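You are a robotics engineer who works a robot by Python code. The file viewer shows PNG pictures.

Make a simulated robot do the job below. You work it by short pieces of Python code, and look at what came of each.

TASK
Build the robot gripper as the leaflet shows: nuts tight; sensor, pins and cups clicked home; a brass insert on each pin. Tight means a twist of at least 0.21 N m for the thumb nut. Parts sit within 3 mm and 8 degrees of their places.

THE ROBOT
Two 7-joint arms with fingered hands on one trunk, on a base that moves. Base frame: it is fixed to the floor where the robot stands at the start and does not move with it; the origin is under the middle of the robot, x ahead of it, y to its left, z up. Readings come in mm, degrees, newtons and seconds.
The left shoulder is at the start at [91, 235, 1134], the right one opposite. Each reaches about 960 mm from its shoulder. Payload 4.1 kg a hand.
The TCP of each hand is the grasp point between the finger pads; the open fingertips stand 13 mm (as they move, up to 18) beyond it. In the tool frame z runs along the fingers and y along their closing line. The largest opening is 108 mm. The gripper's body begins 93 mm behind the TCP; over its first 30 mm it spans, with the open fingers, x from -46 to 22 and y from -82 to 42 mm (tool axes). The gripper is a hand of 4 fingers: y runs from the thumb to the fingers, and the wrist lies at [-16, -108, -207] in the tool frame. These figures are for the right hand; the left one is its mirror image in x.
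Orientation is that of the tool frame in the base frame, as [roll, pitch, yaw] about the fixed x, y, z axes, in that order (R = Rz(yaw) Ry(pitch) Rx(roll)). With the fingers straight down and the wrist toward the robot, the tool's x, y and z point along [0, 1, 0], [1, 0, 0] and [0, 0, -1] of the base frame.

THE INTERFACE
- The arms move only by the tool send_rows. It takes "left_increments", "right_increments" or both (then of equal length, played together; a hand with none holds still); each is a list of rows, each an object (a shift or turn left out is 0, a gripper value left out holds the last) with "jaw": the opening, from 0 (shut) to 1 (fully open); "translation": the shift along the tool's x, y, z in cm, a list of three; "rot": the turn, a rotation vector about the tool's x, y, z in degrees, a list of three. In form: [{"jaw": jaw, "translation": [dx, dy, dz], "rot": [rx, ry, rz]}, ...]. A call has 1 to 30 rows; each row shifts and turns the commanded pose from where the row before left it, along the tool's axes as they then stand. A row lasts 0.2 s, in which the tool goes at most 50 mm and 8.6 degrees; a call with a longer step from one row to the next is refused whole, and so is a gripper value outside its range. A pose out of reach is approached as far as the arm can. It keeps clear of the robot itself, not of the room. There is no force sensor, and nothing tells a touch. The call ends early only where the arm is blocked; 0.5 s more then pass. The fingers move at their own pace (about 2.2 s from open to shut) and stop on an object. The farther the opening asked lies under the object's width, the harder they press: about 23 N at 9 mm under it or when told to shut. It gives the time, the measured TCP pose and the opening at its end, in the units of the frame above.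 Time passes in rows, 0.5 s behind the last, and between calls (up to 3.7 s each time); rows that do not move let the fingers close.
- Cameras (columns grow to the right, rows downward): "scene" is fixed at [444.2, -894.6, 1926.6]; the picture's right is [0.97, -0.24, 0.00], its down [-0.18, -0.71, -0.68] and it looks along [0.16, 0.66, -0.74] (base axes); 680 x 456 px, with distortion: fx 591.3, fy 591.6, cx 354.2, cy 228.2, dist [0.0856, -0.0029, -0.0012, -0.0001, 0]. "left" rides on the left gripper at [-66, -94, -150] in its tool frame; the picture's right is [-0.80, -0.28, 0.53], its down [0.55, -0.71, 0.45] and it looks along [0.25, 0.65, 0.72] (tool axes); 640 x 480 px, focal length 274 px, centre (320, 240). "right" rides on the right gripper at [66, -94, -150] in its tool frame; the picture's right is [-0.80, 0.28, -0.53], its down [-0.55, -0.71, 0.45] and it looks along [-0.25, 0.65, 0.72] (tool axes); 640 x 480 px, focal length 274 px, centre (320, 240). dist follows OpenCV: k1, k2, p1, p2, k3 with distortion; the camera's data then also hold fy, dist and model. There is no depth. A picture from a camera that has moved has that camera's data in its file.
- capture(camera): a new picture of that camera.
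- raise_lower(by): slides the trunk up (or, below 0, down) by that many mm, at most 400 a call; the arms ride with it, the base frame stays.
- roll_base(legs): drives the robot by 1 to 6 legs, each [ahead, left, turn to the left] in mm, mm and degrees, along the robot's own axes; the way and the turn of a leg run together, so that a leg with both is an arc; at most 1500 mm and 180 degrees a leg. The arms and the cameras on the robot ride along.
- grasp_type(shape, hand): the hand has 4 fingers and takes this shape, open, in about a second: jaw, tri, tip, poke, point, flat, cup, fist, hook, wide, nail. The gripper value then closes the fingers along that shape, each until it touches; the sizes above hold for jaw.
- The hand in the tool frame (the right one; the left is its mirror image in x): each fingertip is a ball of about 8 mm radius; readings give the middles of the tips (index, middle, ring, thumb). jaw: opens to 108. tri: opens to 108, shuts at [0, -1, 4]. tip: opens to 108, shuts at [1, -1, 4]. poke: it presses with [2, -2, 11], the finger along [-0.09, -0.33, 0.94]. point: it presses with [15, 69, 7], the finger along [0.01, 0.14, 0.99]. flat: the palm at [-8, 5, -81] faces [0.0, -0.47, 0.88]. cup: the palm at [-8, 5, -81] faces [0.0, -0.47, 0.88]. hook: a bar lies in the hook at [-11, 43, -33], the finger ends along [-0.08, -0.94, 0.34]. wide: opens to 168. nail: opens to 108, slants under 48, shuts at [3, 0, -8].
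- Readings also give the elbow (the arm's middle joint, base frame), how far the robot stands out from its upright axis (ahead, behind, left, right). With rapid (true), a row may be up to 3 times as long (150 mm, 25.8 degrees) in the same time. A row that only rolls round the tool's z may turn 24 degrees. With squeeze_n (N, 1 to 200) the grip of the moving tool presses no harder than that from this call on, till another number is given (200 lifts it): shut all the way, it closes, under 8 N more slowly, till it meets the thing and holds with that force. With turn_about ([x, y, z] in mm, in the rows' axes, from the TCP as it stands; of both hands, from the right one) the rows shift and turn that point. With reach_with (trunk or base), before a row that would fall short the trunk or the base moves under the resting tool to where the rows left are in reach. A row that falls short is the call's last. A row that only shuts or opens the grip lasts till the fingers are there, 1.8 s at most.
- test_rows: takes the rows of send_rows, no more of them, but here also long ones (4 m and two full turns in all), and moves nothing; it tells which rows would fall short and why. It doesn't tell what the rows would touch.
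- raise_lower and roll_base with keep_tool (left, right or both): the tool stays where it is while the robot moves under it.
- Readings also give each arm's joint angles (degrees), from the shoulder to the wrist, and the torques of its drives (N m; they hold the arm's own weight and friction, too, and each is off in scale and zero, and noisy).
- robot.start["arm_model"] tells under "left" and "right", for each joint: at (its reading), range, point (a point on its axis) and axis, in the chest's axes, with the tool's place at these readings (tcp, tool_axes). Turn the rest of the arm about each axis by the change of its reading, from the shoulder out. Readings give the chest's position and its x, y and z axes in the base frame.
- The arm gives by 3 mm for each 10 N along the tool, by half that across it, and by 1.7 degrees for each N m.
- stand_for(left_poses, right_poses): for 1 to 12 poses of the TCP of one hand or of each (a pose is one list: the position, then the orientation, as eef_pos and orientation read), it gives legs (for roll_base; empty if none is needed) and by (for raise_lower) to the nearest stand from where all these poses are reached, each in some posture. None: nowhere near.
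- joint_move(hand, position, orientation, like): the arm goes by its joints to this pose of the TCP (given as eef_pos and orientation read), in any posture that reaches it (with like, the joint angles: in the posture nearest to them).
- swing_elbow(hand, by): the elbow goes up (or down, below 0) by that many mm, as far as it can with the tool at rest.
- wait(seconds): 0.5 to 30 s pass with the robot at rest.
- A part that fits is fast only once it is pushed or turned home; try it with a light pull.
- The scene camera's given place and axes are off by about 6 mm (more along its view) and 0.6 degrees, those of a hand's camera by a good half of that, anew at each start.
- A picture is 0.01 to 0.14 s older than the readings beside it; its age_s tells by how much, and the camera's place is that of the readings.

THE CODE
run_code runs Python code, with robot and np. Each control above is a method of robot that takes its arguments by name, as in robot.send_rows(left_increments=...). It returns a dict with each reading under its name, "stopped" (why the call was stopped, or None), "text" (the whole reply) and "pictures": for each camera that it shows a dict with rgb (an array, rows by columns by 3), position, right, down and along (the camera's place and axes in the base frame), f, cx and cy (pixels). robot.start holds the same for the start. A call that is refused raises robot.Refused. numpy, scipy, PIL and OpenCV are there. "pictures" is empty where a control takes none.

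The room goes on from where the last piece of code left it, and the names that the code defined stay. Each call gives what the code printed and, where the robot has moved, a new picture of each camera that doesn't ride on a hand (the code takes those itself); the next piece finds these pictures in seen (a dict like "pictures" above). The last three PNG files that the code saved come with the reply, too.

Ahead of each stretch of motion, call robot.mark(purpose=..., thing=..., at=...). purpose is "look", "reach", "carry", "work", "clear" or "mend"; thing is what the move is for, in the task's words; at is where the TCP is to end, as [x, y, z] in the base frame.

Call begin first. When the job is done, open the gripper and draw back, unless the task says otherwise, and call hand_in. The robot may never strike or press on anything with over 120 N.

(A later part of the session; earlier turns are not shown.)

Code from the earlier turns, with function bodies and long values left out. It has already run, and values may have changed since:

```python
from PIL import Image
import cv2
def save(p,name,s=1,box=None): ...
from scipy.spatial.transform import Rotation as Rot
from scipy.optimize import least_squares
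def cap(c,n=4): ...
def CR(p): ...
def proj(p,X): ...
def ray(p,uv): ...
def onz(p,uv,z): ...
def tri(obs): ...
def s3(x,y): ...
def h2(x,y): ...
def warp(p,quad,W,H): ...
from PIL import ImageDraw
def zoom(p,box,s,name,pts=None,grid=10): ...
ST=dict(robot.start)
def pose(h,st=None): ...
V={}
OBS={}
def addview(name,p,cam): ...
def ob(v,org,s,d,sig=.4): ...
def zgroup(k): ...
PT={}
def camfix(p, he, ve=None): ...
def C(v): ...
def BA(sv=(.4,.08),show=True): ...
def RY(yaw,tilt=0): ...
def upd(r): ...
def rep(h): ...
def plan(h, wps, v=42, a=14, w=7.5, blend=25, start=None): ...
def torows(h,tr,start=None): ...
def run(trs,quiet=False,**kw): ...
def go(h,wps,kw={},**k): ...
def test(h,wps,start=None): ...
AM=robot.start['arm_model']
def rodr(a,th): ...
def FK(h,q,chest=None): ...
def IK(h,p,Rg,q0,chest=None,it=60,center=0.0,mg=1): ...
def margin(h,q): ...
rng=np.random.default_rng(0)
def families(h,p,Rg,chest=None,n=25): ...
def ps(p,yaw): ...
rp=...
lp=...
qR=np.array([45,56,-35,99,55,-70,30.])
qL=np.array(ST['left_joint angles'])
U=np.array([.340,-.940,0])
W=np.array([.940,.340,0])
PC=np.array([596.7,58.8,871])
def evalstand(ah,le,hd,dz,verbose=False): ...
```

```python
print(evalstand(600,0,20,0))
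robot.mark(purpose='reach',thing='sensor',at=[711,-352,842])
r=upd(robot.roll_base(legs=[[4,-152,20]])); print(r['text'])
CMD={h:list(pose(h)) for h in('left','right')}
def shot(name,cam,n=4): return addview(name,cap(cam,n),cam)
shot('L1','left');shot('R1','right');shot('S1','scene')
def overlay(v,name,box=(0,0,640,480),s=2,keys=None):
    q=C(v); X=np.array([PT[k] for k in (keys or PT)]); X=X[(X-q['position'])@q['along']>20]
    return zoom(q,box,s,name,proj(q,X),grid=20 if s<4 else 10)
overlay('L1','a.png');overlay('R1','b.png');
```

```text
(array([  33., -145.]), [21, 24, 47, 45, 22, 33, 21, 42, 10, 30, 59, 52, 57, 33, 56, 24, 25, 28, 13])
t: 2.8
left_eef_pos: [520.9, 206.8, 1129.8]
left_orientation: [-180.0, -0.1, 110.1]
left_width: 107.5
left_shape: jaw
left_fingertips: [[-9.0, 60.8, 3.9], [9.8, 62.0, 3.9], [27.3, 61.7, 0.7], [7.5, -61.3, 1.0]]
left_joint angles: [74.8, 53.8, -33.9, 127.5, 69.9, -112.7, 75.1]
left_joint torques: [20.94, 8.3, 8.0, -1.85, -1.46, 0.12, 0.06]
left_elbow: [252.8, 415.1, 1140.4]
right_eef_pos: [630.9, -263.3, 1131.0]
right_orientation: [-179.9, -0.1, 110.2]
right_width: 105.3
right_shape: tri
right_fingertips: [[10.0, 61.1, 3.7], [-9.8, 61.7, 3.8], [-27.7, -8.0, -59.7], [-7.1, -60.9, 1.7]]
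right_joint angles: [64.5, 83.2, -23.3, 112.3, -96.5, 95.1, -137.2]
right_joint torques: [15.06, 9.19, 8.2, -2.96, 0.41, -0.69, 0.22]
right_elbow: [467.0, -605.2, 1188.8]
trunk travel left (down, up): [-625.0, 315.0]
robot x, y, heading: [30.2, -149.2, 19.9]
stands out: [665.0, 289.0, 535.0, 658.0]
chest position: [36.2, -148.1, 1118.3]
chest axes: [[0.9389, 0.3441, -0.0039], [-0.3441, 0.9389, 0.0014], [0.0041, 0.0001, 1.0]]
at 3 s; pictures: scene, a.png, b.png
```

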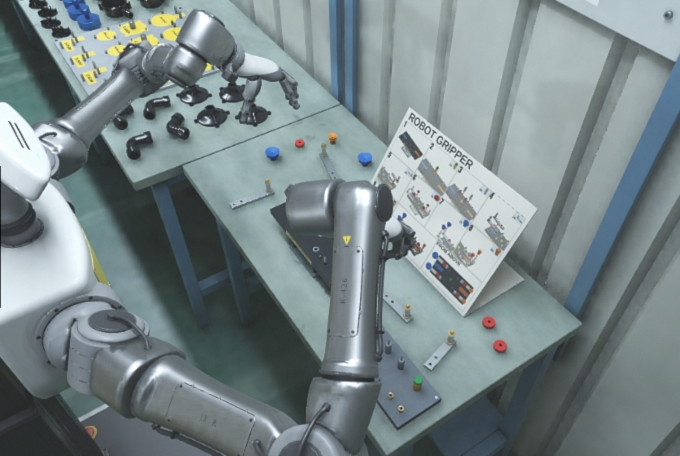

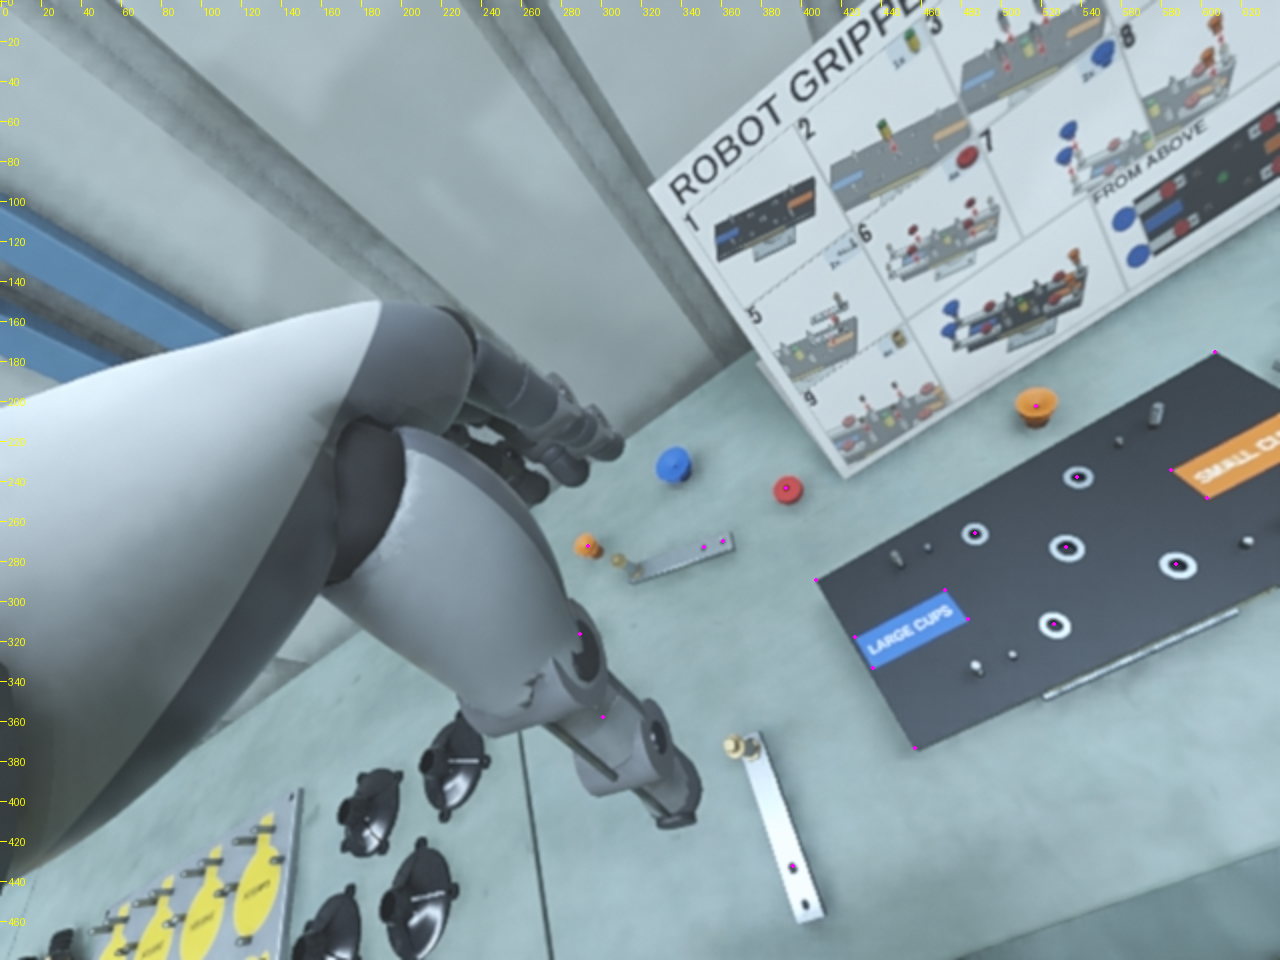

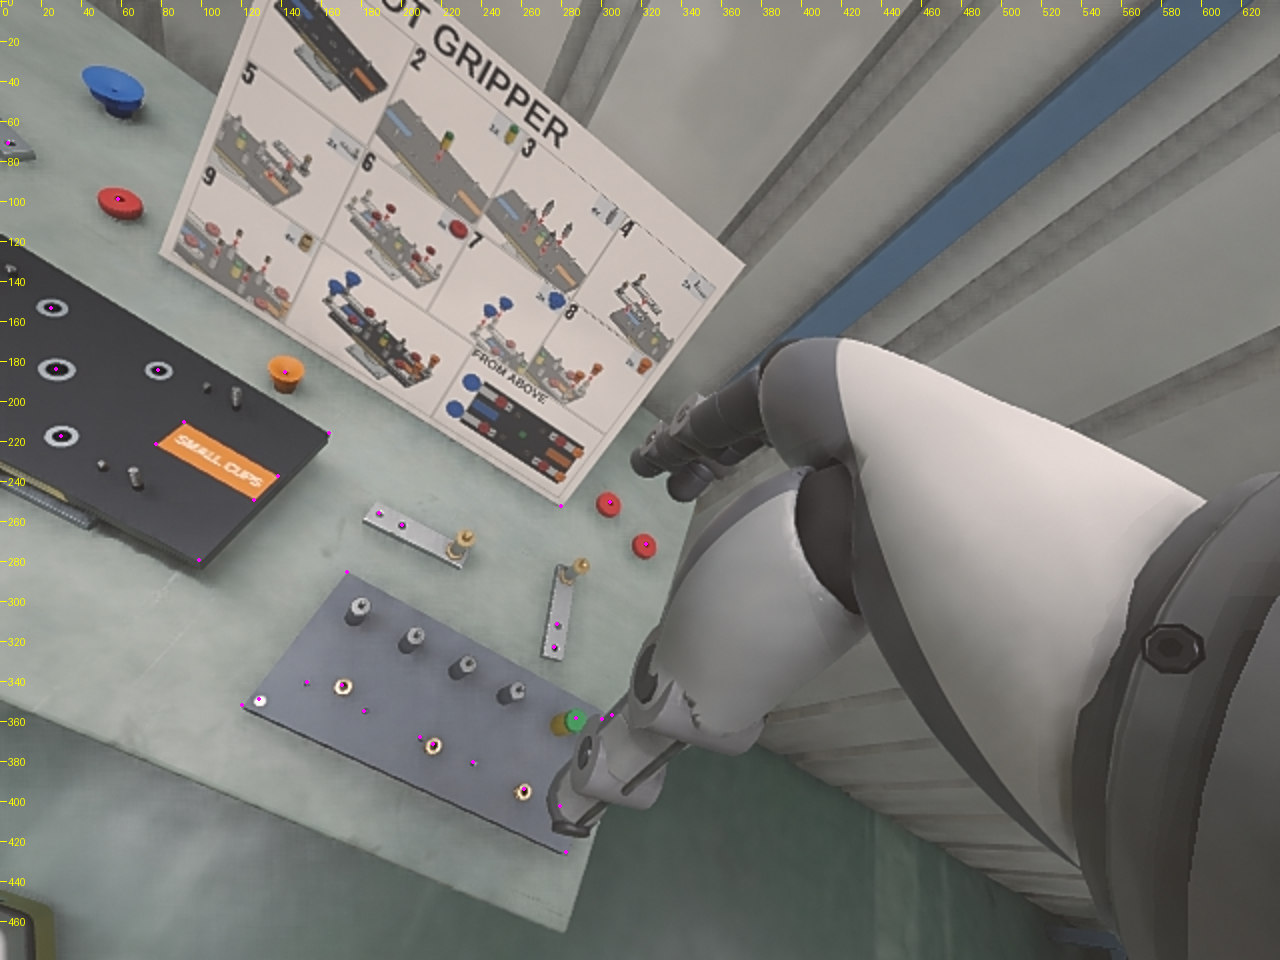

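```python
from scipy.ndimage import map_coordinates, gaussian_filter1d
def chan(q,kind):
    a=q['rgb'].astype(float)
    if kind=='g': return a.mean(2)
    if kind=='red': return a[...,0]-a[...,1]
    if kind=='green': return a[...,1]-(a[...,0]+a[...,2])/2
    if kind=='blue': return a[...,2]-a[...,0]
    if kind=='or': return a[...,0]-a[...,2]
def samp(q,img,X):
    uv=proj(q,X); return map_coordinates(img,[uv[...,1],uv[...,0]],order=3,mode='nearest'),uv
def edges(q,img,B,N,sign,span,step=.1):
    # base points B, normals N; offset of strongest edge; sign=+1: value rises along N; 0: either
    ts=np.arange(-span,span+1e-6,step); X=B[:,None]+N[:,None]*ts[None,:,None]
    val,uv=samp(q,img,X); g=gaussian_filter1d(val,2,axis=1,order=1,mode='nearest')/step
    g=np.abs(g) if sign==0 else g*sign
    i=g.argmax(1); ok=(i>1)&(i<len(ts)-2)&(uv[...,0].min(1)>1)&(uv[...,0].max(1)<img.shape[1]-2)&(uv[...,1].min(1)>1)&(uv[...,1].max(1)<img.shape[0]-2)
    pk=g.max(1); w=np.clip(g-.6*pk[:,None],0,None)*(np.abs(ts[None]-ts[i][:,None])<1.5); off=(w*ts).sum(1)/(w.sum(1)+1e-9)
    return off,pk,ok
def circ(q,c,r,kind='g',sign=-1,span=2.,arc=(0,360),fixr=False,it=3):
    img=chan(q,kind); c=np.array(c,float); th=np.radians(np.linspace(arc[0],arc[1],48,endpoint=False)); N=np.c_[np.cos(th),np.sin(th),0*th]
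    for k in range(it):
        off,pk,ok=edges(q,img,c+N*r,N,sign,span if k==0 else min(span,1.6)); ok&=pk>.3*np.percentile(pk,75)
        if ok.sum()<10: return None
        E=(c+N*(r+off)[:,None])[ok,:2]
        s=least_squares(lambda x:np.r_[np.linalg.norm(E-x[:2],axis=1)-(r if fixr else x[2]),1e-3*(x[2]-r)],[c[0],c[1],r],loss='cauchy',f_scale=.25)
        c[:2]=s.x[:2]; r=r if fixr else s.x[2]
    return c,r,float(np.median(np.abs(s.fun))),ok.mean()
def line(q,a,b,kind='g',sign=0,span=2.5,trim=.1,n=30):
    img=chan(q,kind); a=np.array(a,float);b=np.array(b,float); d=(b-a)/np.linalg.norm(b-a); nn=np.cross(d,[0,0,1.]); t=np.linspace(trim,1-trim,n)
    off,pk,ok=edges(q,img,a+t[:,None]*(b-a),np.tile(nn,(n,1)),sign,span); ok&=pk>.4*np.percentile(pk,75)
    if ok.sum()<n*.3: return None
    s=least_squares(lambda x:x[0]+x[1]*t[ok]-off[ok],[np.median(off[ok]),0],loss='cauchy',f_scale=.25)
    return a+nn*s.x[0],b+nn*(s.x[0]+s.x[1]),float(np.median(np.abs(s.fun))),t[ok].min(),t[ok].max()
def isect(l1,l2):
    t=np.linalg.solve(np.c_[(l1[1]-l1[0])[:2],-(l2[1]-l2[0])[:2]],(l2[0]-l1[0])[:2]); return l1[0]+t[0]*(l1[1]-l1[0])
def inimg(q,X,m=3):
    uv=proj(q,X); H,Wd=q['rgb'].shape[:2]; return (X-q['position'])@q['along']>20 and m<uv[0]<Wd-m and m<uv[1]<H-m
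def ortho(q,c,half,res,name=None,pts=None,ax=None):
    a,b=ax or (U,W); hx,hy=(half,half) if np.isscalar(half) else half
    gx=np.arange(-hx,hx,res)+res/2; gy=np.arange(-hy,hy,res)+res/2
    X=np.array(c,float)+gx[None,:,None]*a-gy[:,None,None]*b; uv=proj(q,X).astype(np.float32)
    im=Image.fromarray(cv2.remap(q['rgb'],uv[...,0],uv[...,1],cv2.INTER_CUBIC)); d=ImageDraw.Draw(im)
    if pts is not None:
        for p in pts:
            x=((p-c)@a+hx)/res;y=(-(p-c)@b+hy)/res; d.ellipse([x-1.5,y-1.5,x+1.5,y+1.5],fill=(255,0,255))
    if name: im.save(name)
    return im
CIRC=dict(pC=(8.,'g',-1),pFL=(7.5,'g',-1),pFR=(7.5,'g',-1),pNL=(7.5,'g',-1),pNR=(7.5,'g',-1),sens=(9.,'green',-1),tS1=(3.7,'g',-1),tS2=(3.7,'g',-1),i1=(2.5,'g',1),i2=(2.5,'g',1),i3=(2.5,'g',1),i4=(2.5,'g',1),nL1=(3,'red',1),nL2=(3,'red',1),nR1=(3,'red',1),nR2=(3,'red',1))
QUADS=[(['poFI','poFO','poNO','poNI'],'or'),(['pbFI','pbFO','pbNO','pbNI'],'blue'),(['pcFL','pcFR','pcNR','pcNL'],'g')]
def auto(v,skip=(),only=None,span=2.5,verbose=True):
    q=C(v); out=[]
    for k,(r,kind,sg) in CIRC.items():
        if k in skip or (only and k not in only) or not inimg(q,PT[k],5): continue
        f=circ(q,PT[k],r,kind,sg,span=min(span,r*.8))
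        if f and f[2]<.3 and f[3]>.7 and abs(f[1]-r)<1.2:
            OBS[(v,k)]=(proj(q,f[0]),.2); out.append('%s r%.1f d%s'%(k,f[1],(f[0]-PT[k])[:2].round(1)))
    for ks,kind in QUADS:
        ls=[line(q,PT[ks[i]],PT[ks[(i+1)%4]],kind,span=span,n=60 if kind=='g' else 30,trim=.03 if kind=='g' else .12) for i in range(4)]
        for i,k in enumerate(ks):
            l1,l2=ls[i-1],ls[i]
            if k in skip or (only and k not in only) or not inimg(q,PT[k]) or l1 is None or l2 is None or max(l1[2],l2[2])>.25 or l1[4]<.8 or l2[3]>.2: continue
            X=isect(l1,l2); OBS[(v,k)]=(proj(q,X),.3); out.append('%s d%s'%(k,(X-PT[k])[:2].round(1)))
    if verbose: print(v,'; '.join(out))
for v in('L0','R0','L1','R1'): auto(v,skip=('nL2',) if v=='L1' else ('tS2','i4') if v=='R1' else ())
auto('S0',only=['pC','pFL','pFR','pNL','sens','i1','i2','i3','i4'])
BA()
ortho(C('L1'),PC,(160,80),.25,'a.png'); ortho(C('R1'),PC,(160,80),.25,'b.png');
```

```text
L0 pC r8.6 d[ 0. -0.]; pFL r7.6 d[0.2 0.1]; pFR r7.6 d[ 0.1 -0.2]; pNL r7.6 d[-0.1 -0. ]; pNR r7.6 d[ 0.1 -0. ]; nL1 r3.2 d[-0.1 -0.3]; nL2 r3.1 d[-0.4 -0.1]; nR1 r3.2 d[-0.2 -0.3]; nR2 r3.0 d[-0.4  0. ]; poFI d[0.4 0. ]; poFO d[ 0.6 -0.4]; poNO d[ 0.3 -0.4]; poNI d[-0.2  0.2]; pbFI d[0.3 0.1]; pbFO d[0.1 0.3]; pbNO d[-0.3  0.1]; pbNI d[-0.4  0.1]; pcFL d[-0.   0.1]; pcFR d[0.1 0.4]; pcNR d[-0.6 -0.6]; pcNL d[-0.7  0.5]
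R0 pFR r7.2 d[ 0.  -0.3]; sens r8.7 d[-0.7 -0.9]; tS1 r3.3 d[-0.1 -0.2]; i1 r2.6 d[-0.1 -0.4]; i2 r2.5 d[-0.3 -0.2]; i3 r2.6 d[-0.2 -0.1]; i4 r2.5 d[-0.4 -0.1]; nR1 r3.3 d[ 0.3 -0.3]; nR2 r3.3 d[ 0.1 -0.7]; poFI d[0.2 0.2]; poFO d[0.3 0.2]; poNO d[0.  0.2]; poNI d[-0.2 -0. ]; pcFR d[ 0.6 -0.3]; pcNR d[-0.1 -1. ]
L1 pC r8.6 d[-0.9 -0.3]; pFL r7.6 d[-0.6 -0.2]; pFR r7.6 d[-0.8 -0.6]; pNL r7.6 d[-1.2 -0.3]; pNR r7.5 d[-0.9 -0.4]; nL1 r3.1 d[-0.4 -0. ]; poFI d[-0.6 -0.3]; poNI d[-1.1 -0.6]; pbFI d[-0.5 -0.1]; pbFO d[-0.8  0.2]; pbNO d[-1.4  0.1]; pbNI d[-1.2 -0.1]; pcFL d[-0.9  0.1]; pcNL d[-2.4  0.2]
R1 pC r8.3 d[ 0.1 -0.5]; pFL r7.3 d[ 0.5 -0.3]; pFR r7.3 d[ 0.2 -0.8]; pNR r7.3 d[ 0.1 -0.6]; sens r8.7 d[-1.1 -1.8]; tS1 r3.3 d[-0.1 -1.4]; i1 r2.9 d[-0.3 -1.7]; i2 r2.9 d[-0.7 -1.6]; i3 r2.8 d[-0.7 -1.7]; nL1 r3.0 d[ 1.  -0.5]; nR1 r3.5 d[ 0.  -1.6]; nR2 r3.5 d[-0.2 -1.4]; poFI d[ 0.3 -0.5]; poFO d[ 0.2 -0.7]; poNO d[ 0.1 -0.5]; poNI d[-0.1 -0.6]; pcFR d[ 0.3 -0.3]; pcNR d[ 0.6 -0.9]
S0 pC r9.0 d[0.2 0.4]; pFR r7.8 d[0.3 0.1]; pNL r7.7 d[-0.   0.4]; sens r8.6 d[-0.1 -0.8]; i1 r2.4 d[0.3 0.3]; i2 r2.3 d[0.2 0.2]; i3 r2.2 d[ 0.4 -0. ]; i4 r2.3 d[0.4 0.3]
left [-1.3  -0.03  6.76  0.14  0.06 -0.13] sd [1.57 1.47 1.92 0.17 0.19 0.18]
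right [-2.36  2.15 -6.71  0.19 -0.05 -0.15] sd [1.61 1.47 1.81 0.18 0.15 0.17]
scene [-2.29  3.88  0.17 -0.28 -0.04  0.51] sd [3.86 4.65 4.58 0.15 0.16 0.2 ]
L0 [-0.22  0.15  0.11  0.03 -0.   -0.  ] R0 [ 0.04 -0.33  0.43  0.01  0.02 -0.04] L1 [ 0.27 -0.1  -0.28 -0.01 -0.01  0.  ] R1 [-0.08  0.26 -0.26  0.    0.    0.03] 
R0 rms 0.16 []; L0 rms 0.12 []; S0 rms 0.21 []; L1 rms 0.09 []; R1 rms 0.14 []; 
{'arm': (np.float64(812.3), np.float64(3.2)), 'bc': (np.float64(826.1), np.float64(5.9)), 'dot': (np.float64(818.0), np.float64(3.3)), 'ins': (np.float64(829.9), np.float64(3.1)), 'lfBR': (np.float64(807.5), np.float64(3.4)), 'nut': (np.float64(818.1), np.float64(3.3)), 'oc': (np.float64(824.2), np.float64(3.3)), 'plate': (np.float64(872.2), np.float64(2.9)), 'sens': (np.float64(850.6), np.float64(3.1)), 'tS': (np.float64(817.0), np.float64(3.3)), 'tray': (np.float64(816.5), np.float64(3.2))}
at 3 s; pictures: a.png, b.png
```

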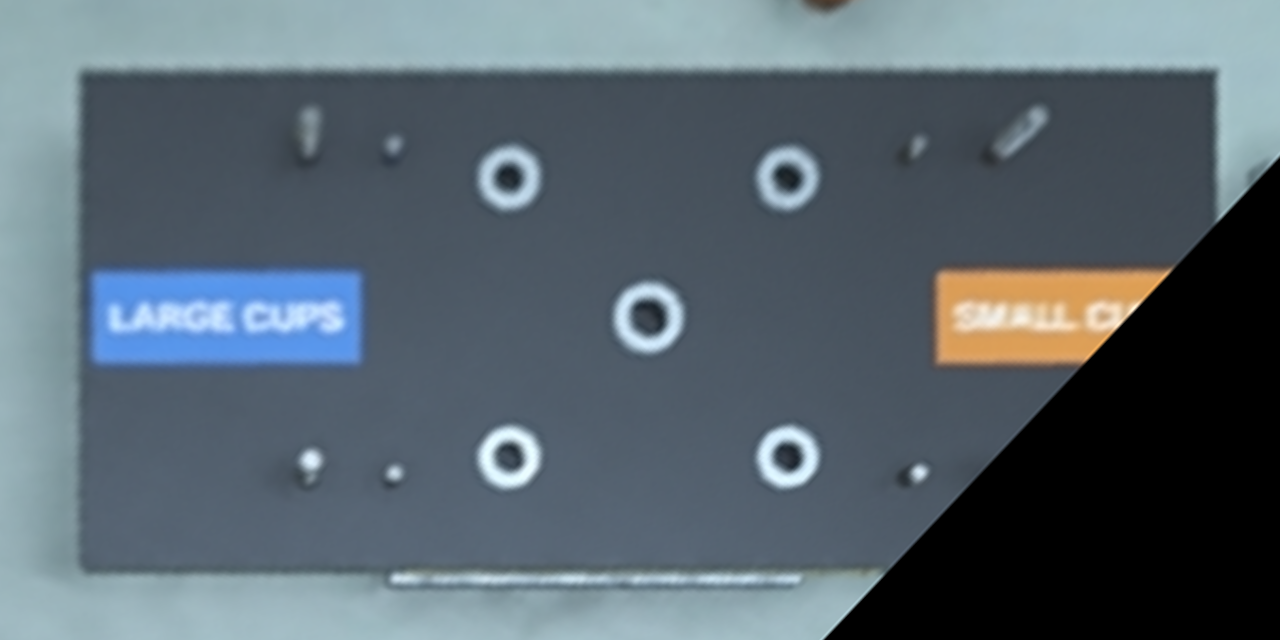

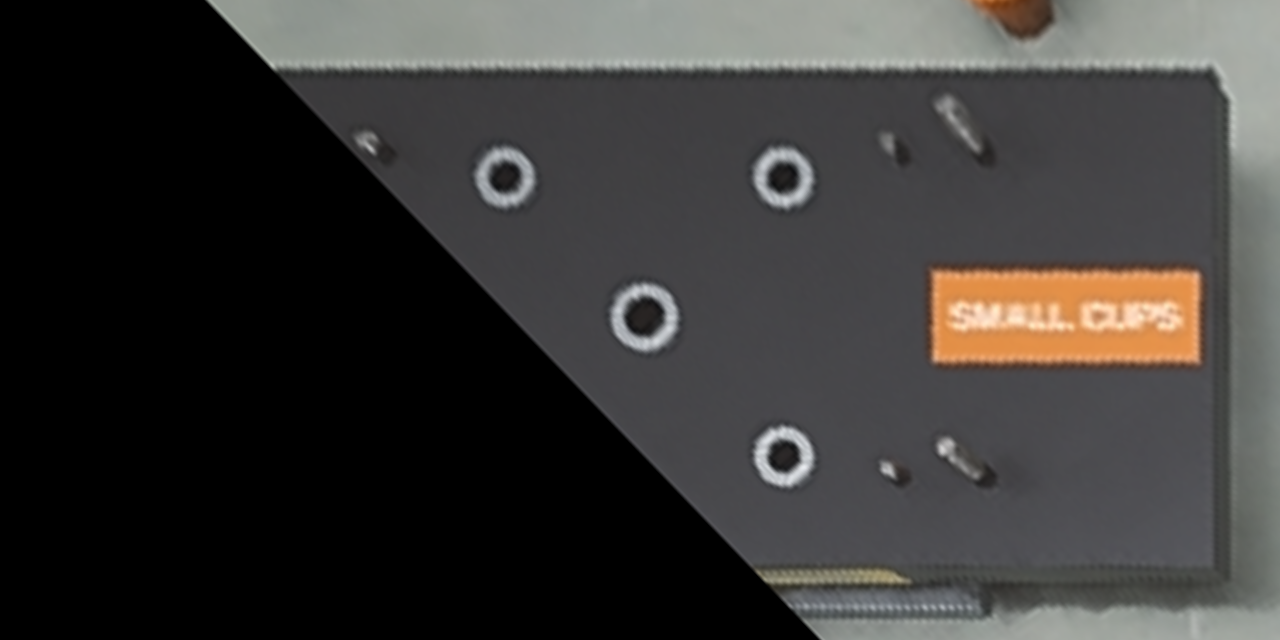

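```python
def tips(v): 
    p=V[v]; return p['tcp']+np.array(p['st'][p['cam']+'_fingertips'])@p['Rt'].T
def ballpts(q,c,r,n=24):
    d=c-q['position']; d/=np.linalg.norm(d); a=np.cross(d,[.3,.2,1]);a/=np.linalg.norm(a);b=np.cross(d,a); th=np.linspace(0,2*np.pi,n,endpoint=False)
    return np.r_[[c],c+r*(np.cos(th)[:,None]*a+np.sin(th)[:,None]*b)]
for v,nm,box in(('L1','a.png',(230,170,380,430)),('R1','b.png',(260,170,410,430))):
    q=C(v); zoom(q,box,5,nm,proj(q,np.concatenate([ballpts(q,c,8) for c in tips(v)])))
```

```text
at 3 s; pictures: a.png, b.png
```

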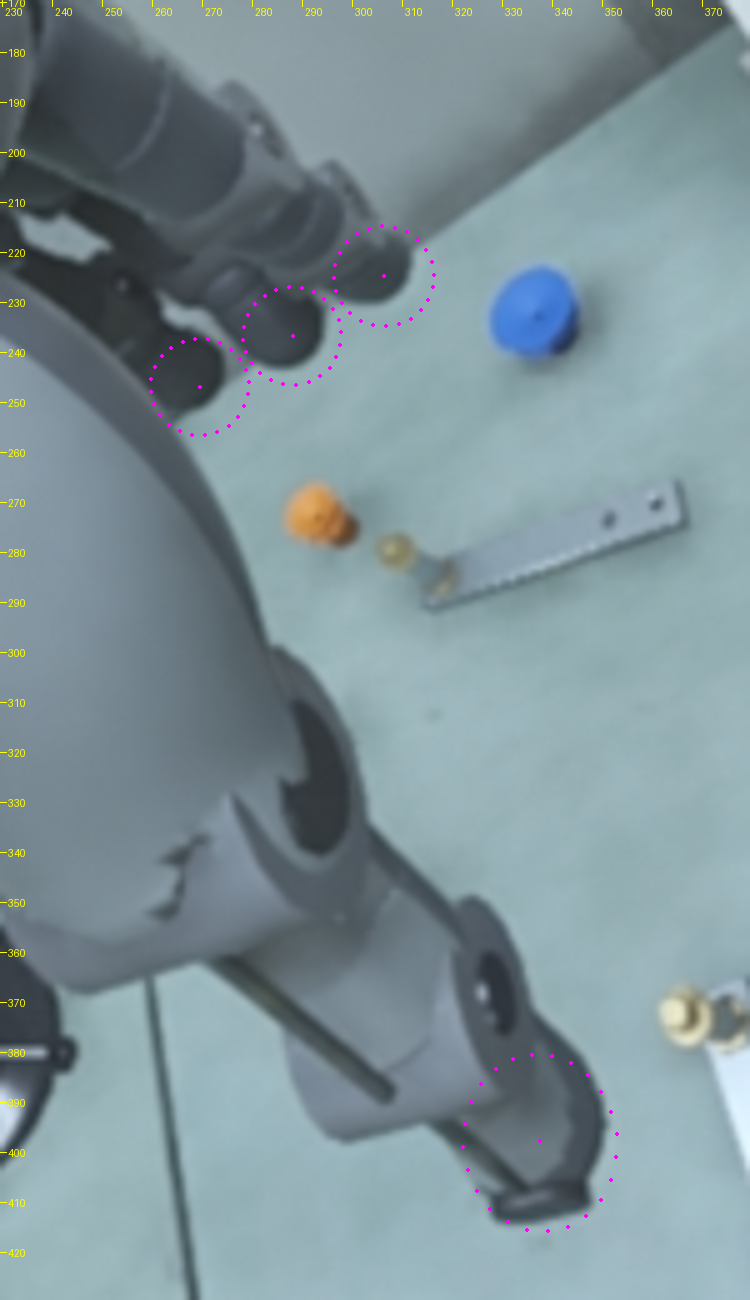

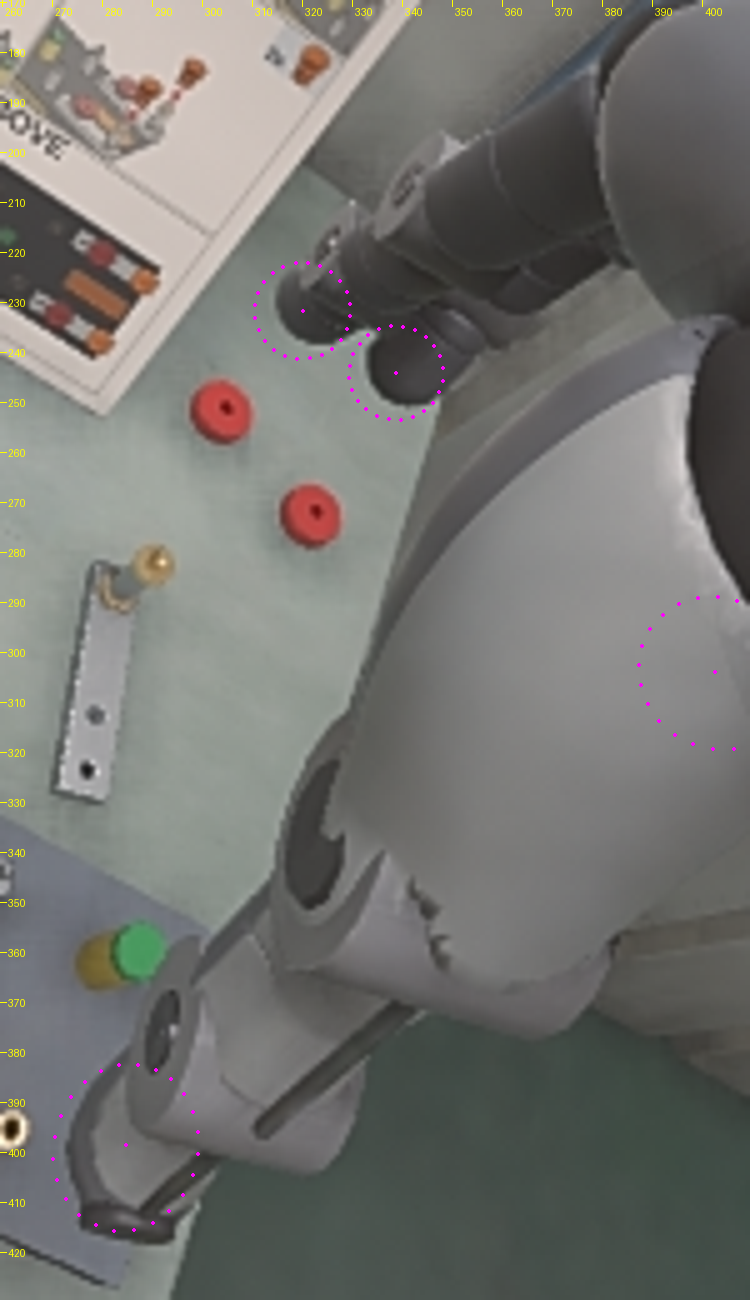

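```python
print(PT['sens'])
tgt=np.r_[PT['sens'][:2],960]
q,e,pt=IK('right',tgt,RY(110),qR,center=.5); q,e,pt=IK('right',tgt,RY(110),q,center=.5); print(q,e,pt[3])
q0=np.array(ST['right_joint angles'])
for s in np.linspace(0,1,9):
    t,Rm,ax,pt=FK('right',q0+(q-q0)*s); print(t.round(),Rm[:,2],pt[3].round(),pt[5].round())
```

```text
[ 711.12 -354.06  850.57]
[ 24.2   86.07 -18.5  127.08  63.64 -69.54  49.5 ] 2.2497671194963167e-06 [ 399.04 -666.64 1107.87]
[ 628. -264. 1134.] [ 0.  0. -1.] [ 468. -605. 1188.] [ 532. -317. 1341.]
[ 561. -171. 1160.] [-0.31  0.52 -0.79] [ 463. -613. 1175.] [ 527. -327. 1331.]
[ 518. -120. 1241.] [-0.5   0.84 -0.21] [ 457. -620. 1162.] [ 529. -339. 1324.]
[ 539. -118. 1334.] [-0.29  0.85  0.44] [ 449. -628. 1150.] [ 539. -352. 1315.]
[ 623. -155. 1380.] [0.29 0.62 0.73] [ 441. -636. 1140.] [ 555. -365. 1302.]
[ 726. -209. 1341.] [0.84 0.32 0.44] [ 431. -644. 1130.] [ 575. -377. 1281.]
[ 791. -264. 1228.] [ 0.97  0.08 -0.21] [ 421. -652. 1121.] [ 594. -388. 1251.]
[ 786. -313. 1085.] [ 0.61 -0.02 -0.79] [ 410. -659. 1114.] [ 608. -398. 1212.]
[ 711. -354.  960.] [ 0. -0. -1.] [ 399. -667. 1108.] [ 615. -406. 1167.]
at 3 s; pictures: none, as the robot has not moved
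```

```python
q,e,pt=IK('right',tgt,RY(110),[45,70,-45,122,58,-75,65]); print(q,e,pt[3])
robot.mark(purpose='reach',thing='sensor',at=[711,-354,842])
try:
    r=upd(robot.joint_move(hand='right',position=tgt.tolist(),orientation=[180,0,110],like=q.round(1).tolist())); print(r['text'])
    CMD['right']=[tgt.copy(),RY(110)]; rep('right')
    shot('R2','right'); overlay('R2','a.png')
except robot.Refused as ex: print('refused',ex)
```

```text
[ 33.86  94.54 -34.28 127.72  64.77 -59.82  53.97] 0.10770780558362664 [ 392.81 -668.26 1164.57]
t: 6.8
left_eef_pos: [521.1, 207.4, 1129.1]
left_orientation: [-180.0, -0.1, 110.1]
left_width: 107.5
left_shape: jaw
left_fingertips: [[-9.0, 60.8, 3.9], [9.8, 62.0, 3.9], [27.3, 61.7, 0.7], [7.5, -61.3, 1.0]]
left_joint angles: [74.6, 53.9, -34.0, 127.6, 69.7, -112.6, 75.1]
left_joint torques: [20.83, 7.23, 7.68, -2.25, -1.43, 0.31, 0.1]
left_elbow: [252.8, 415.1, 1140.4]
right_eef_pos: [713.5, -355.2, 959.0]
right_orientation: [179.9, 0.1, 110.0]
right_width: 105.3
right_shape: tri
right_fingertips: [[10.0, 61.1, 3.7], [-9.8, 61.7, 3.8], [-27.7, -8.0, -59.7], [-7.1, -60.9, 1.7]]
right_joint angles: [32.9, 94.8, -33.6, 127.9, 64.4, -59.3, 54.0]
right_joint torques: [13.26, 14.26, 9.89, -1.99, -1.09, 0.39, 0.1]
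right_elbow: [389.8, -667.9, 1164.7]
trunk travel left (down, up): [-625.0, 315.0]
robot x, y, heading: [30.2, -149.1, 19.9]
stands out: [665.0, 289.0, 536.0, 690.0]
chest position: [34.2, -147.7, 1119.7]
chest axes: [[0.9389, 0.3441, -0.0036], [-0.3441, 0.9389, 0.001], [0.0037, 0.0003, 1.0]]
right t 6.8 pos [ 713.5 -355.2  959. ] ori [179.9, 0.1, 110.0] w 105.3 err [ 2.38 -1.14 -1.  ] [-0.06 -0.13  0.  ]
at 7 s; pictures: scene, a.png
```

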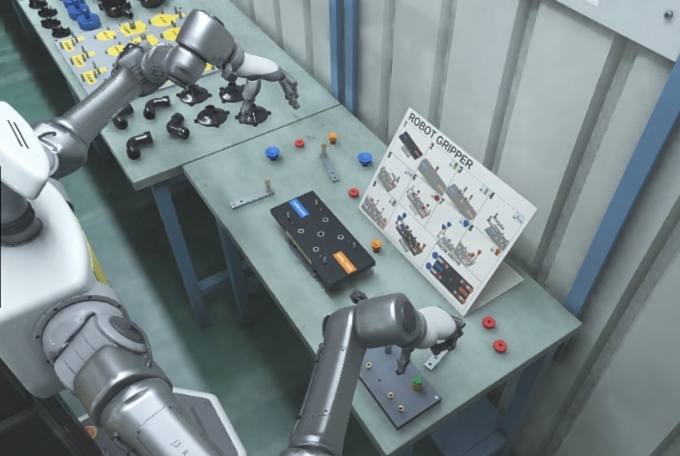

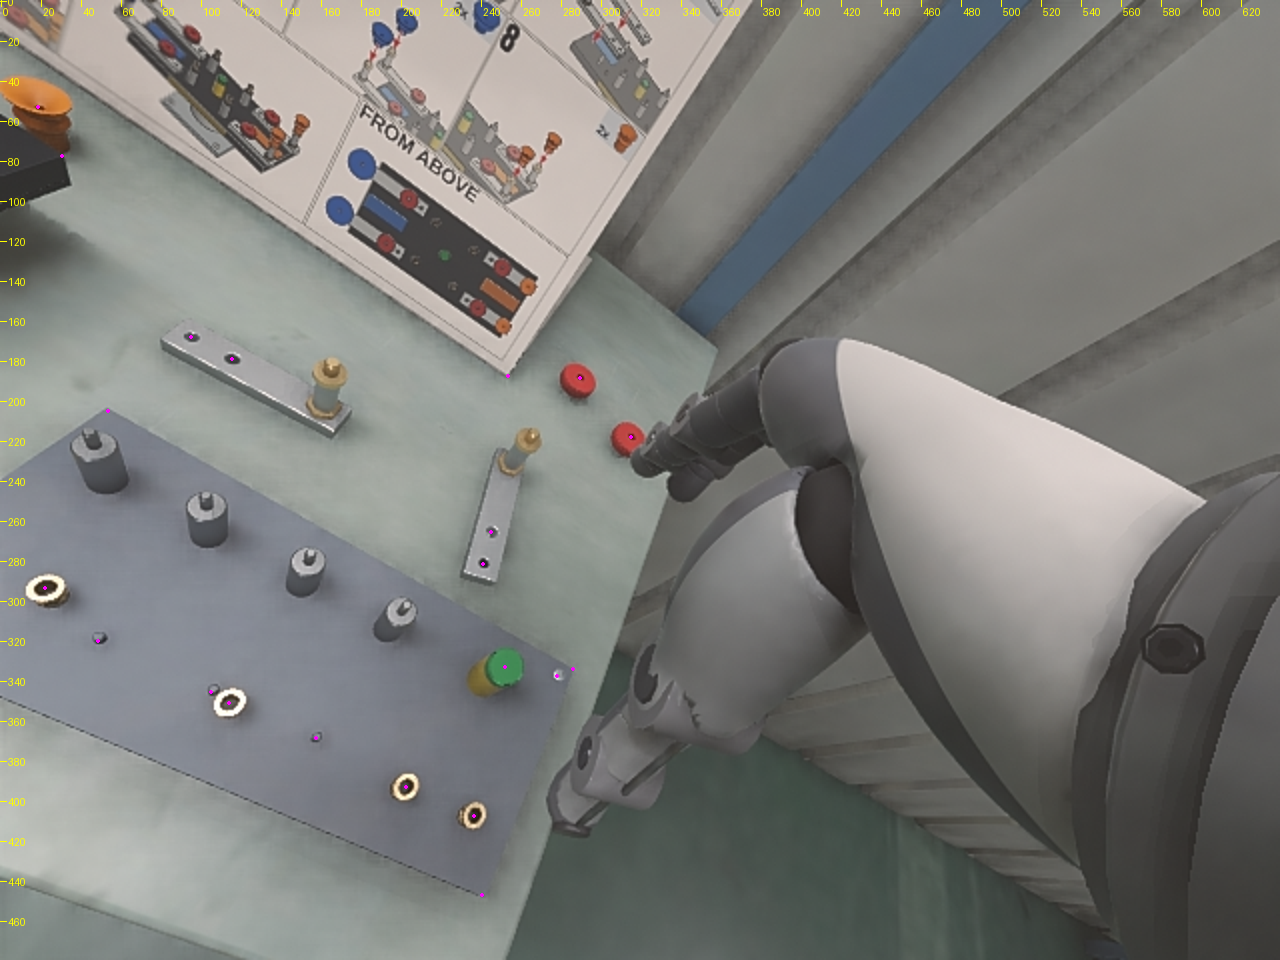

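```python
shot('S2','scene',8)
auto('R2',skip=('pcFR',)); auto('S2',only=['pC','pFL','pFR','pNL','pNR','poFI','poFO','poNO','poNI','pbFI','pbFO','pbNO','pbNI','pcFL'])
for k,a,b in(('pin1',(192,893),(361,607)),('pin2',(206*2,503*2),(415,636)),('pin3',(308*2,561*2),(467,664)),('pin4',(402*2,610*2),(517,691))):
    if k=='pin1': a=(94*2,443*2)
    PT[k]=tri([(C('R2'),h2(a[0]/2,a[1]/2)),(C('R1'),h2(*b))])[0]; print(k,PT[k])
zoom(C('R2'),(0,190,160,370),7,'a.png');zoom(C('R2'),(170,270,300,430),8,'b.png');zoom(C('R2'),(70,150,340,300),5,'c.png');
```

```text
R2 sens r8.9 d[ 0.5 -0.4]; tS2 r2.9 d[ 1.1 -0.3]; i1 r3.0 d[0.3 0. ]; i2 r3.0 d[0.3 0.1]; i3 r3.1 d[ 0.2 -0.2]; i4 r3.1 d[ 0.4 -0.3]; nR1 r2.9 d[1.4 0.4]; nR2 r3.0 d[1.  0.1]
S2 pC r9.0 d[0.1 0.2]; pFR r7.8 d[0.1 0.2]; pNL r7.7 d[-0.1  0.2]; pNR r7.7 d[0. 0.]; poFI d[0.3 0.9]; poFO d[0.1 0.2]; poNO d[ 0.1 -0.6]; poNI d[-0.7  1.1]; pbFI d[0.5 0.4]; pbFO d[0.3 0.7]; pbNO d[ 0.  -0.1]; pbNI d[-0.3 -0.2]
pin1 [ 646.05 -176.48  852.29]
pin2 [ 661.32 -217.64  851.23]
pin3 [ 677.03 -259.92  848.06]
pin4 [ 692.17 -302.54  849.49]
at 7 s; pictures: a.png, b.png, c.png
```

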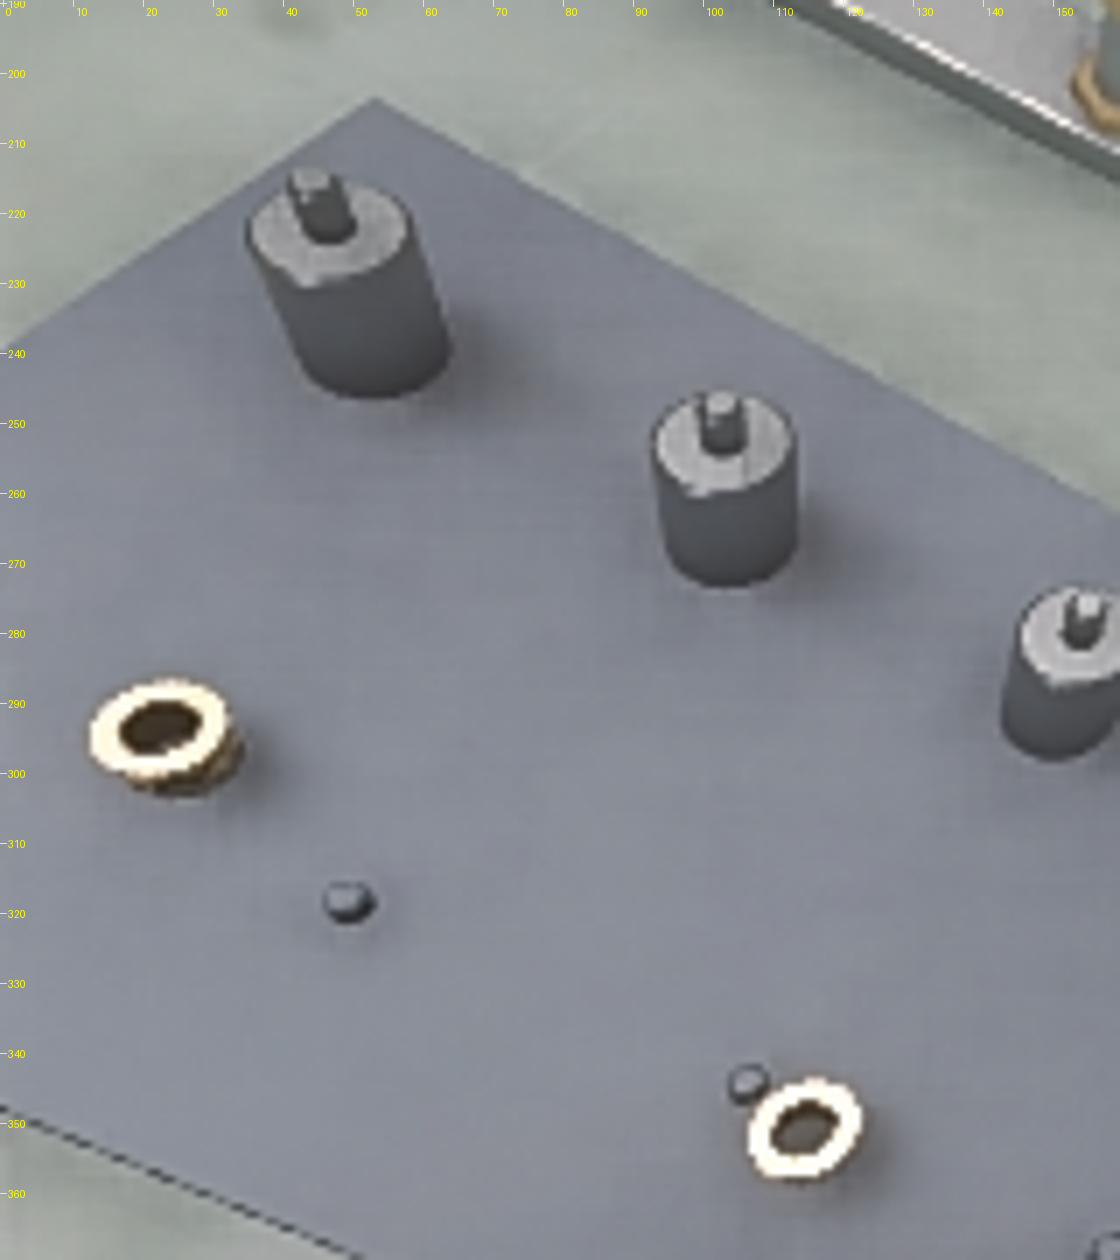

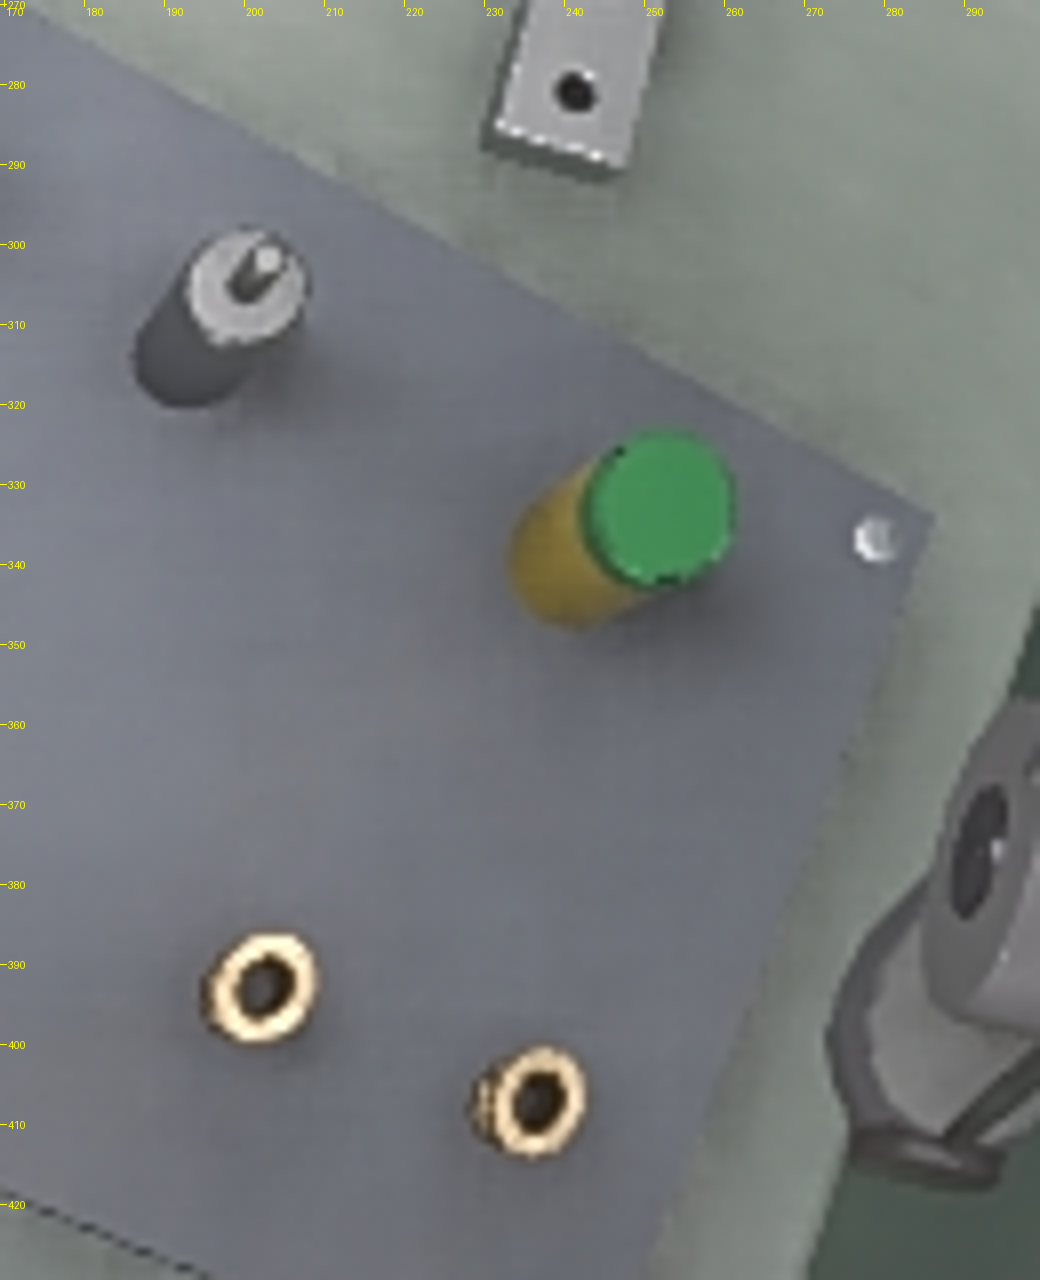

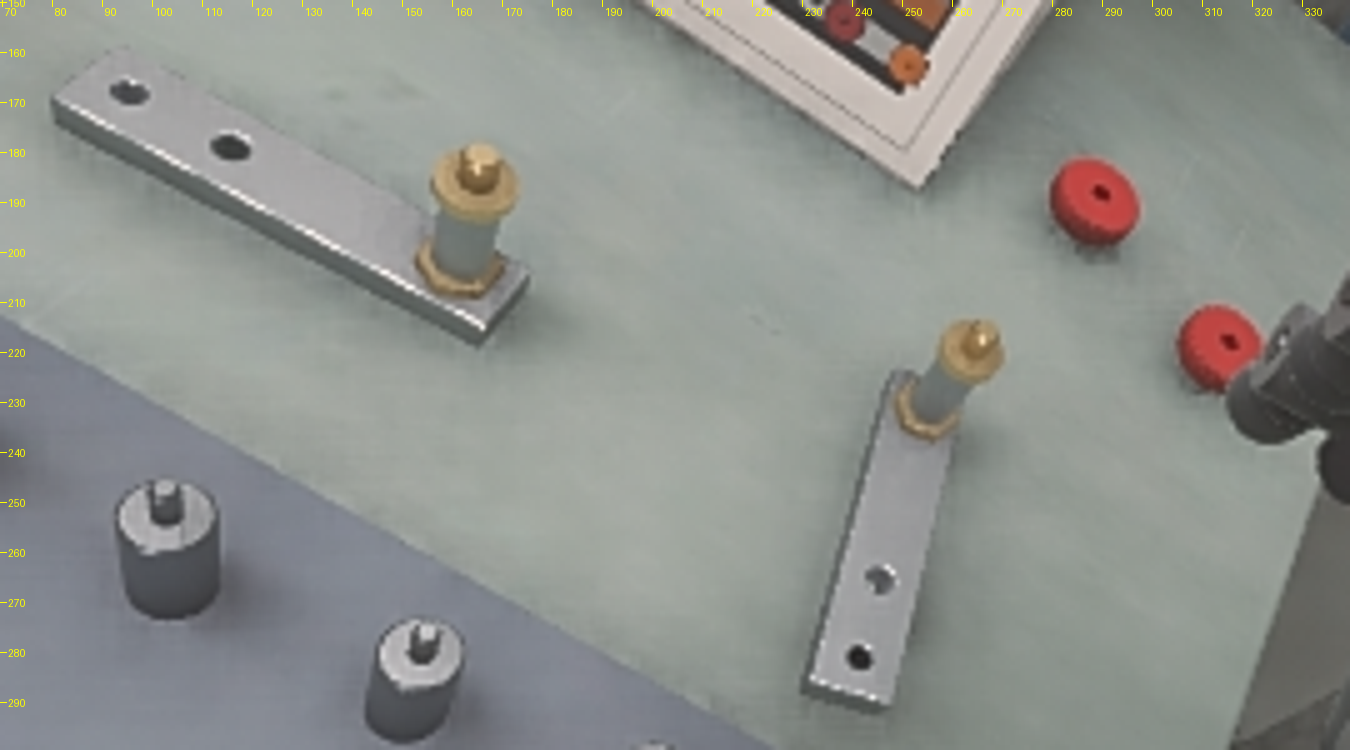

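```python
ob('R2',(0,190),7,dict(tA=(375,98)));ob('R2',(170,270),8,dict(tB=(935,515),aS2d=(575,91)))
ob('R2',(70,150),5,dict(aS1d=(129,91),aS1s=(230,146),aS2s=(880,578),lfBR=(920,190)))
for k,xy in(('pin1',(329,232)),('pin2',(723,442)),('pin3',(1078,636))): PT[k]=onz(C('R2'),(xy[0]/7-.5,190+xy[1]/7-.5),846)
PT['pin4']=onz(C('R2'),(170+247/8-.5,270+287/8-.5),846)
for k in('pin1','pin2','pin3','pin4'): CIRC[k]=(6.7,'g',-1)
for k in('i1','i2','i3','i4'): CIRC[k]=(3,'g',1)
for v in('R2','R1','R0'): auto(v,only=['pin1','pin2','pin3','pin4'])
BA()
for k in ['sens','pin1','pin2','pin3','pin4','pC','pFL','pFR','pNL','pNR','i1','i2','i3','i4']: print(k,PT[k])
def cyl(c,r,h,n=24):
    th=np.linspace(0,2*np.pi,n,endpoint=False); P_=np.c_[r*np.cos(th),r*np.sin(th),0*th]+c
    return np.r_[P_,P_-[0,0,h]]
q=C('R2'); zoom(q,(130,260,300,360),8,'a.png',proj(q,np.r_[cyl(PT['sens'],9,PT['sens'][2]-PT['tA'][2]),cyl(PT['pin4'],7,PT['pin4'][2]-PT['tA'][2]),cyl(PT['pin3'],7,PT['pin4'][2]-PT['tA'][2])]));
```

```text
R2 pin1 r6.2 d[0.3 0.2]; pin2 r6.3 d[ 0.  -0.1]; pin3 r6.2 d[ 0.2 -0.1]; pin4 r6.3 d[-0.1  0. ]
R1 pin1 r6.2 d[ 0.3 -1.2]; pin2 r6.2 d[-0.  -1.3]; pin3 r6.0 d[-0.4 -1.2]; pin4 r6.1 d[-0.7 -0.6]
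R0 pin1 r6.0 d[ 0.2 -1. ]; pin2 r5.9 d[ 0.2 -0.9]; pin3 r5.7 d[-0.2 -0.6]
left [-1.64  0.02  6.55  0.11  0.09 -0.11] sd [1.41 1.34 1.85 0.15 0.15 0.15]
right [-1.54  2.27 -6.79  0.15 -0.1  -0.15] sd [1.38 1.44 1.79 0.12 0.12 0.15]
scene [-2.26  5.59 -1.34 -0.3  -0.05  0.54] sd [3.65 3.   3.45 0.13 0.15 0.15]
L0 [-0.21  0.2   0.13  0.04 -0.01  0.  ] R0 [ 0.09 -0.39  0.54  0.03  0.02 -0.04] L1 [ 0.28 -0.15 -0.29 -0.02 -0.01  0.  ] R1 [-0.03  0.21 -0.16 -0.01 -0.01  0.03] R2 [-0.12  0.11 -0.21 -0.01  0.   -0.  ] 
R0 rms 0.18 []; L0 rms 0.13 []; S0 rms 0.22 [('tC', [-0.1, -1.1])]; L1 rms 0.09 []; R1 rms 0.14 []; R2 rms 0.09 []; S2 rms 0.13 []; 
{'arm': (np.float64(813.8), np.float64(2.2)), 'bc': (np.float64(827.8), np.float64(5.3)), 'dot': (np.float64(819.3), np.float64(2.4)), 'ins': (np.float64(831.1), np.float64(2.1)), 'lfBR': (np.float64(808.8), np.float64(2.4)), 'nut': (np.float64(819.8), np.float64(2.3)), 'oc': (np.float64(825.7), np.float64(2.4)), 'pin': (np.float64(849.1), np.float64(2.1)), 'plate': (np.float64(873.6), np.float64(2.1)), 'sens': (np.float64(851.9), np.float64(2.2)), 'tS': (np.float64(818.4), np.float64(2.3)), 'tray': (np.float64(818.3), np.float64(2.2))}
sens [ 711.1  -353.3   851.87]
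pin1 [ 646.73 -174.44  849.14]
pin2 [ 662.06 -216.85  849.14]
pin3 [ 677.18 -259.22  849.14]
pin4 [ 692.58 -301.66  849.14]
pC [597.7   57.02 873.58]
pFL [618.52 101.37 873.58]
pFR [642.07  36.34 873.58]
pNL [553.3   77.74 873.58]
pNR [576.9   12.72 873.58]
i1 [ 609.04 -211.62  831.1 ]
i2 [ 626.97 -287.13  831.1 ]
i3 [ 652.62 -361.78  831.1 ]
i4 [ 664.74 -393.15  831.1 ]
at 7 s; pictures: a.png
```

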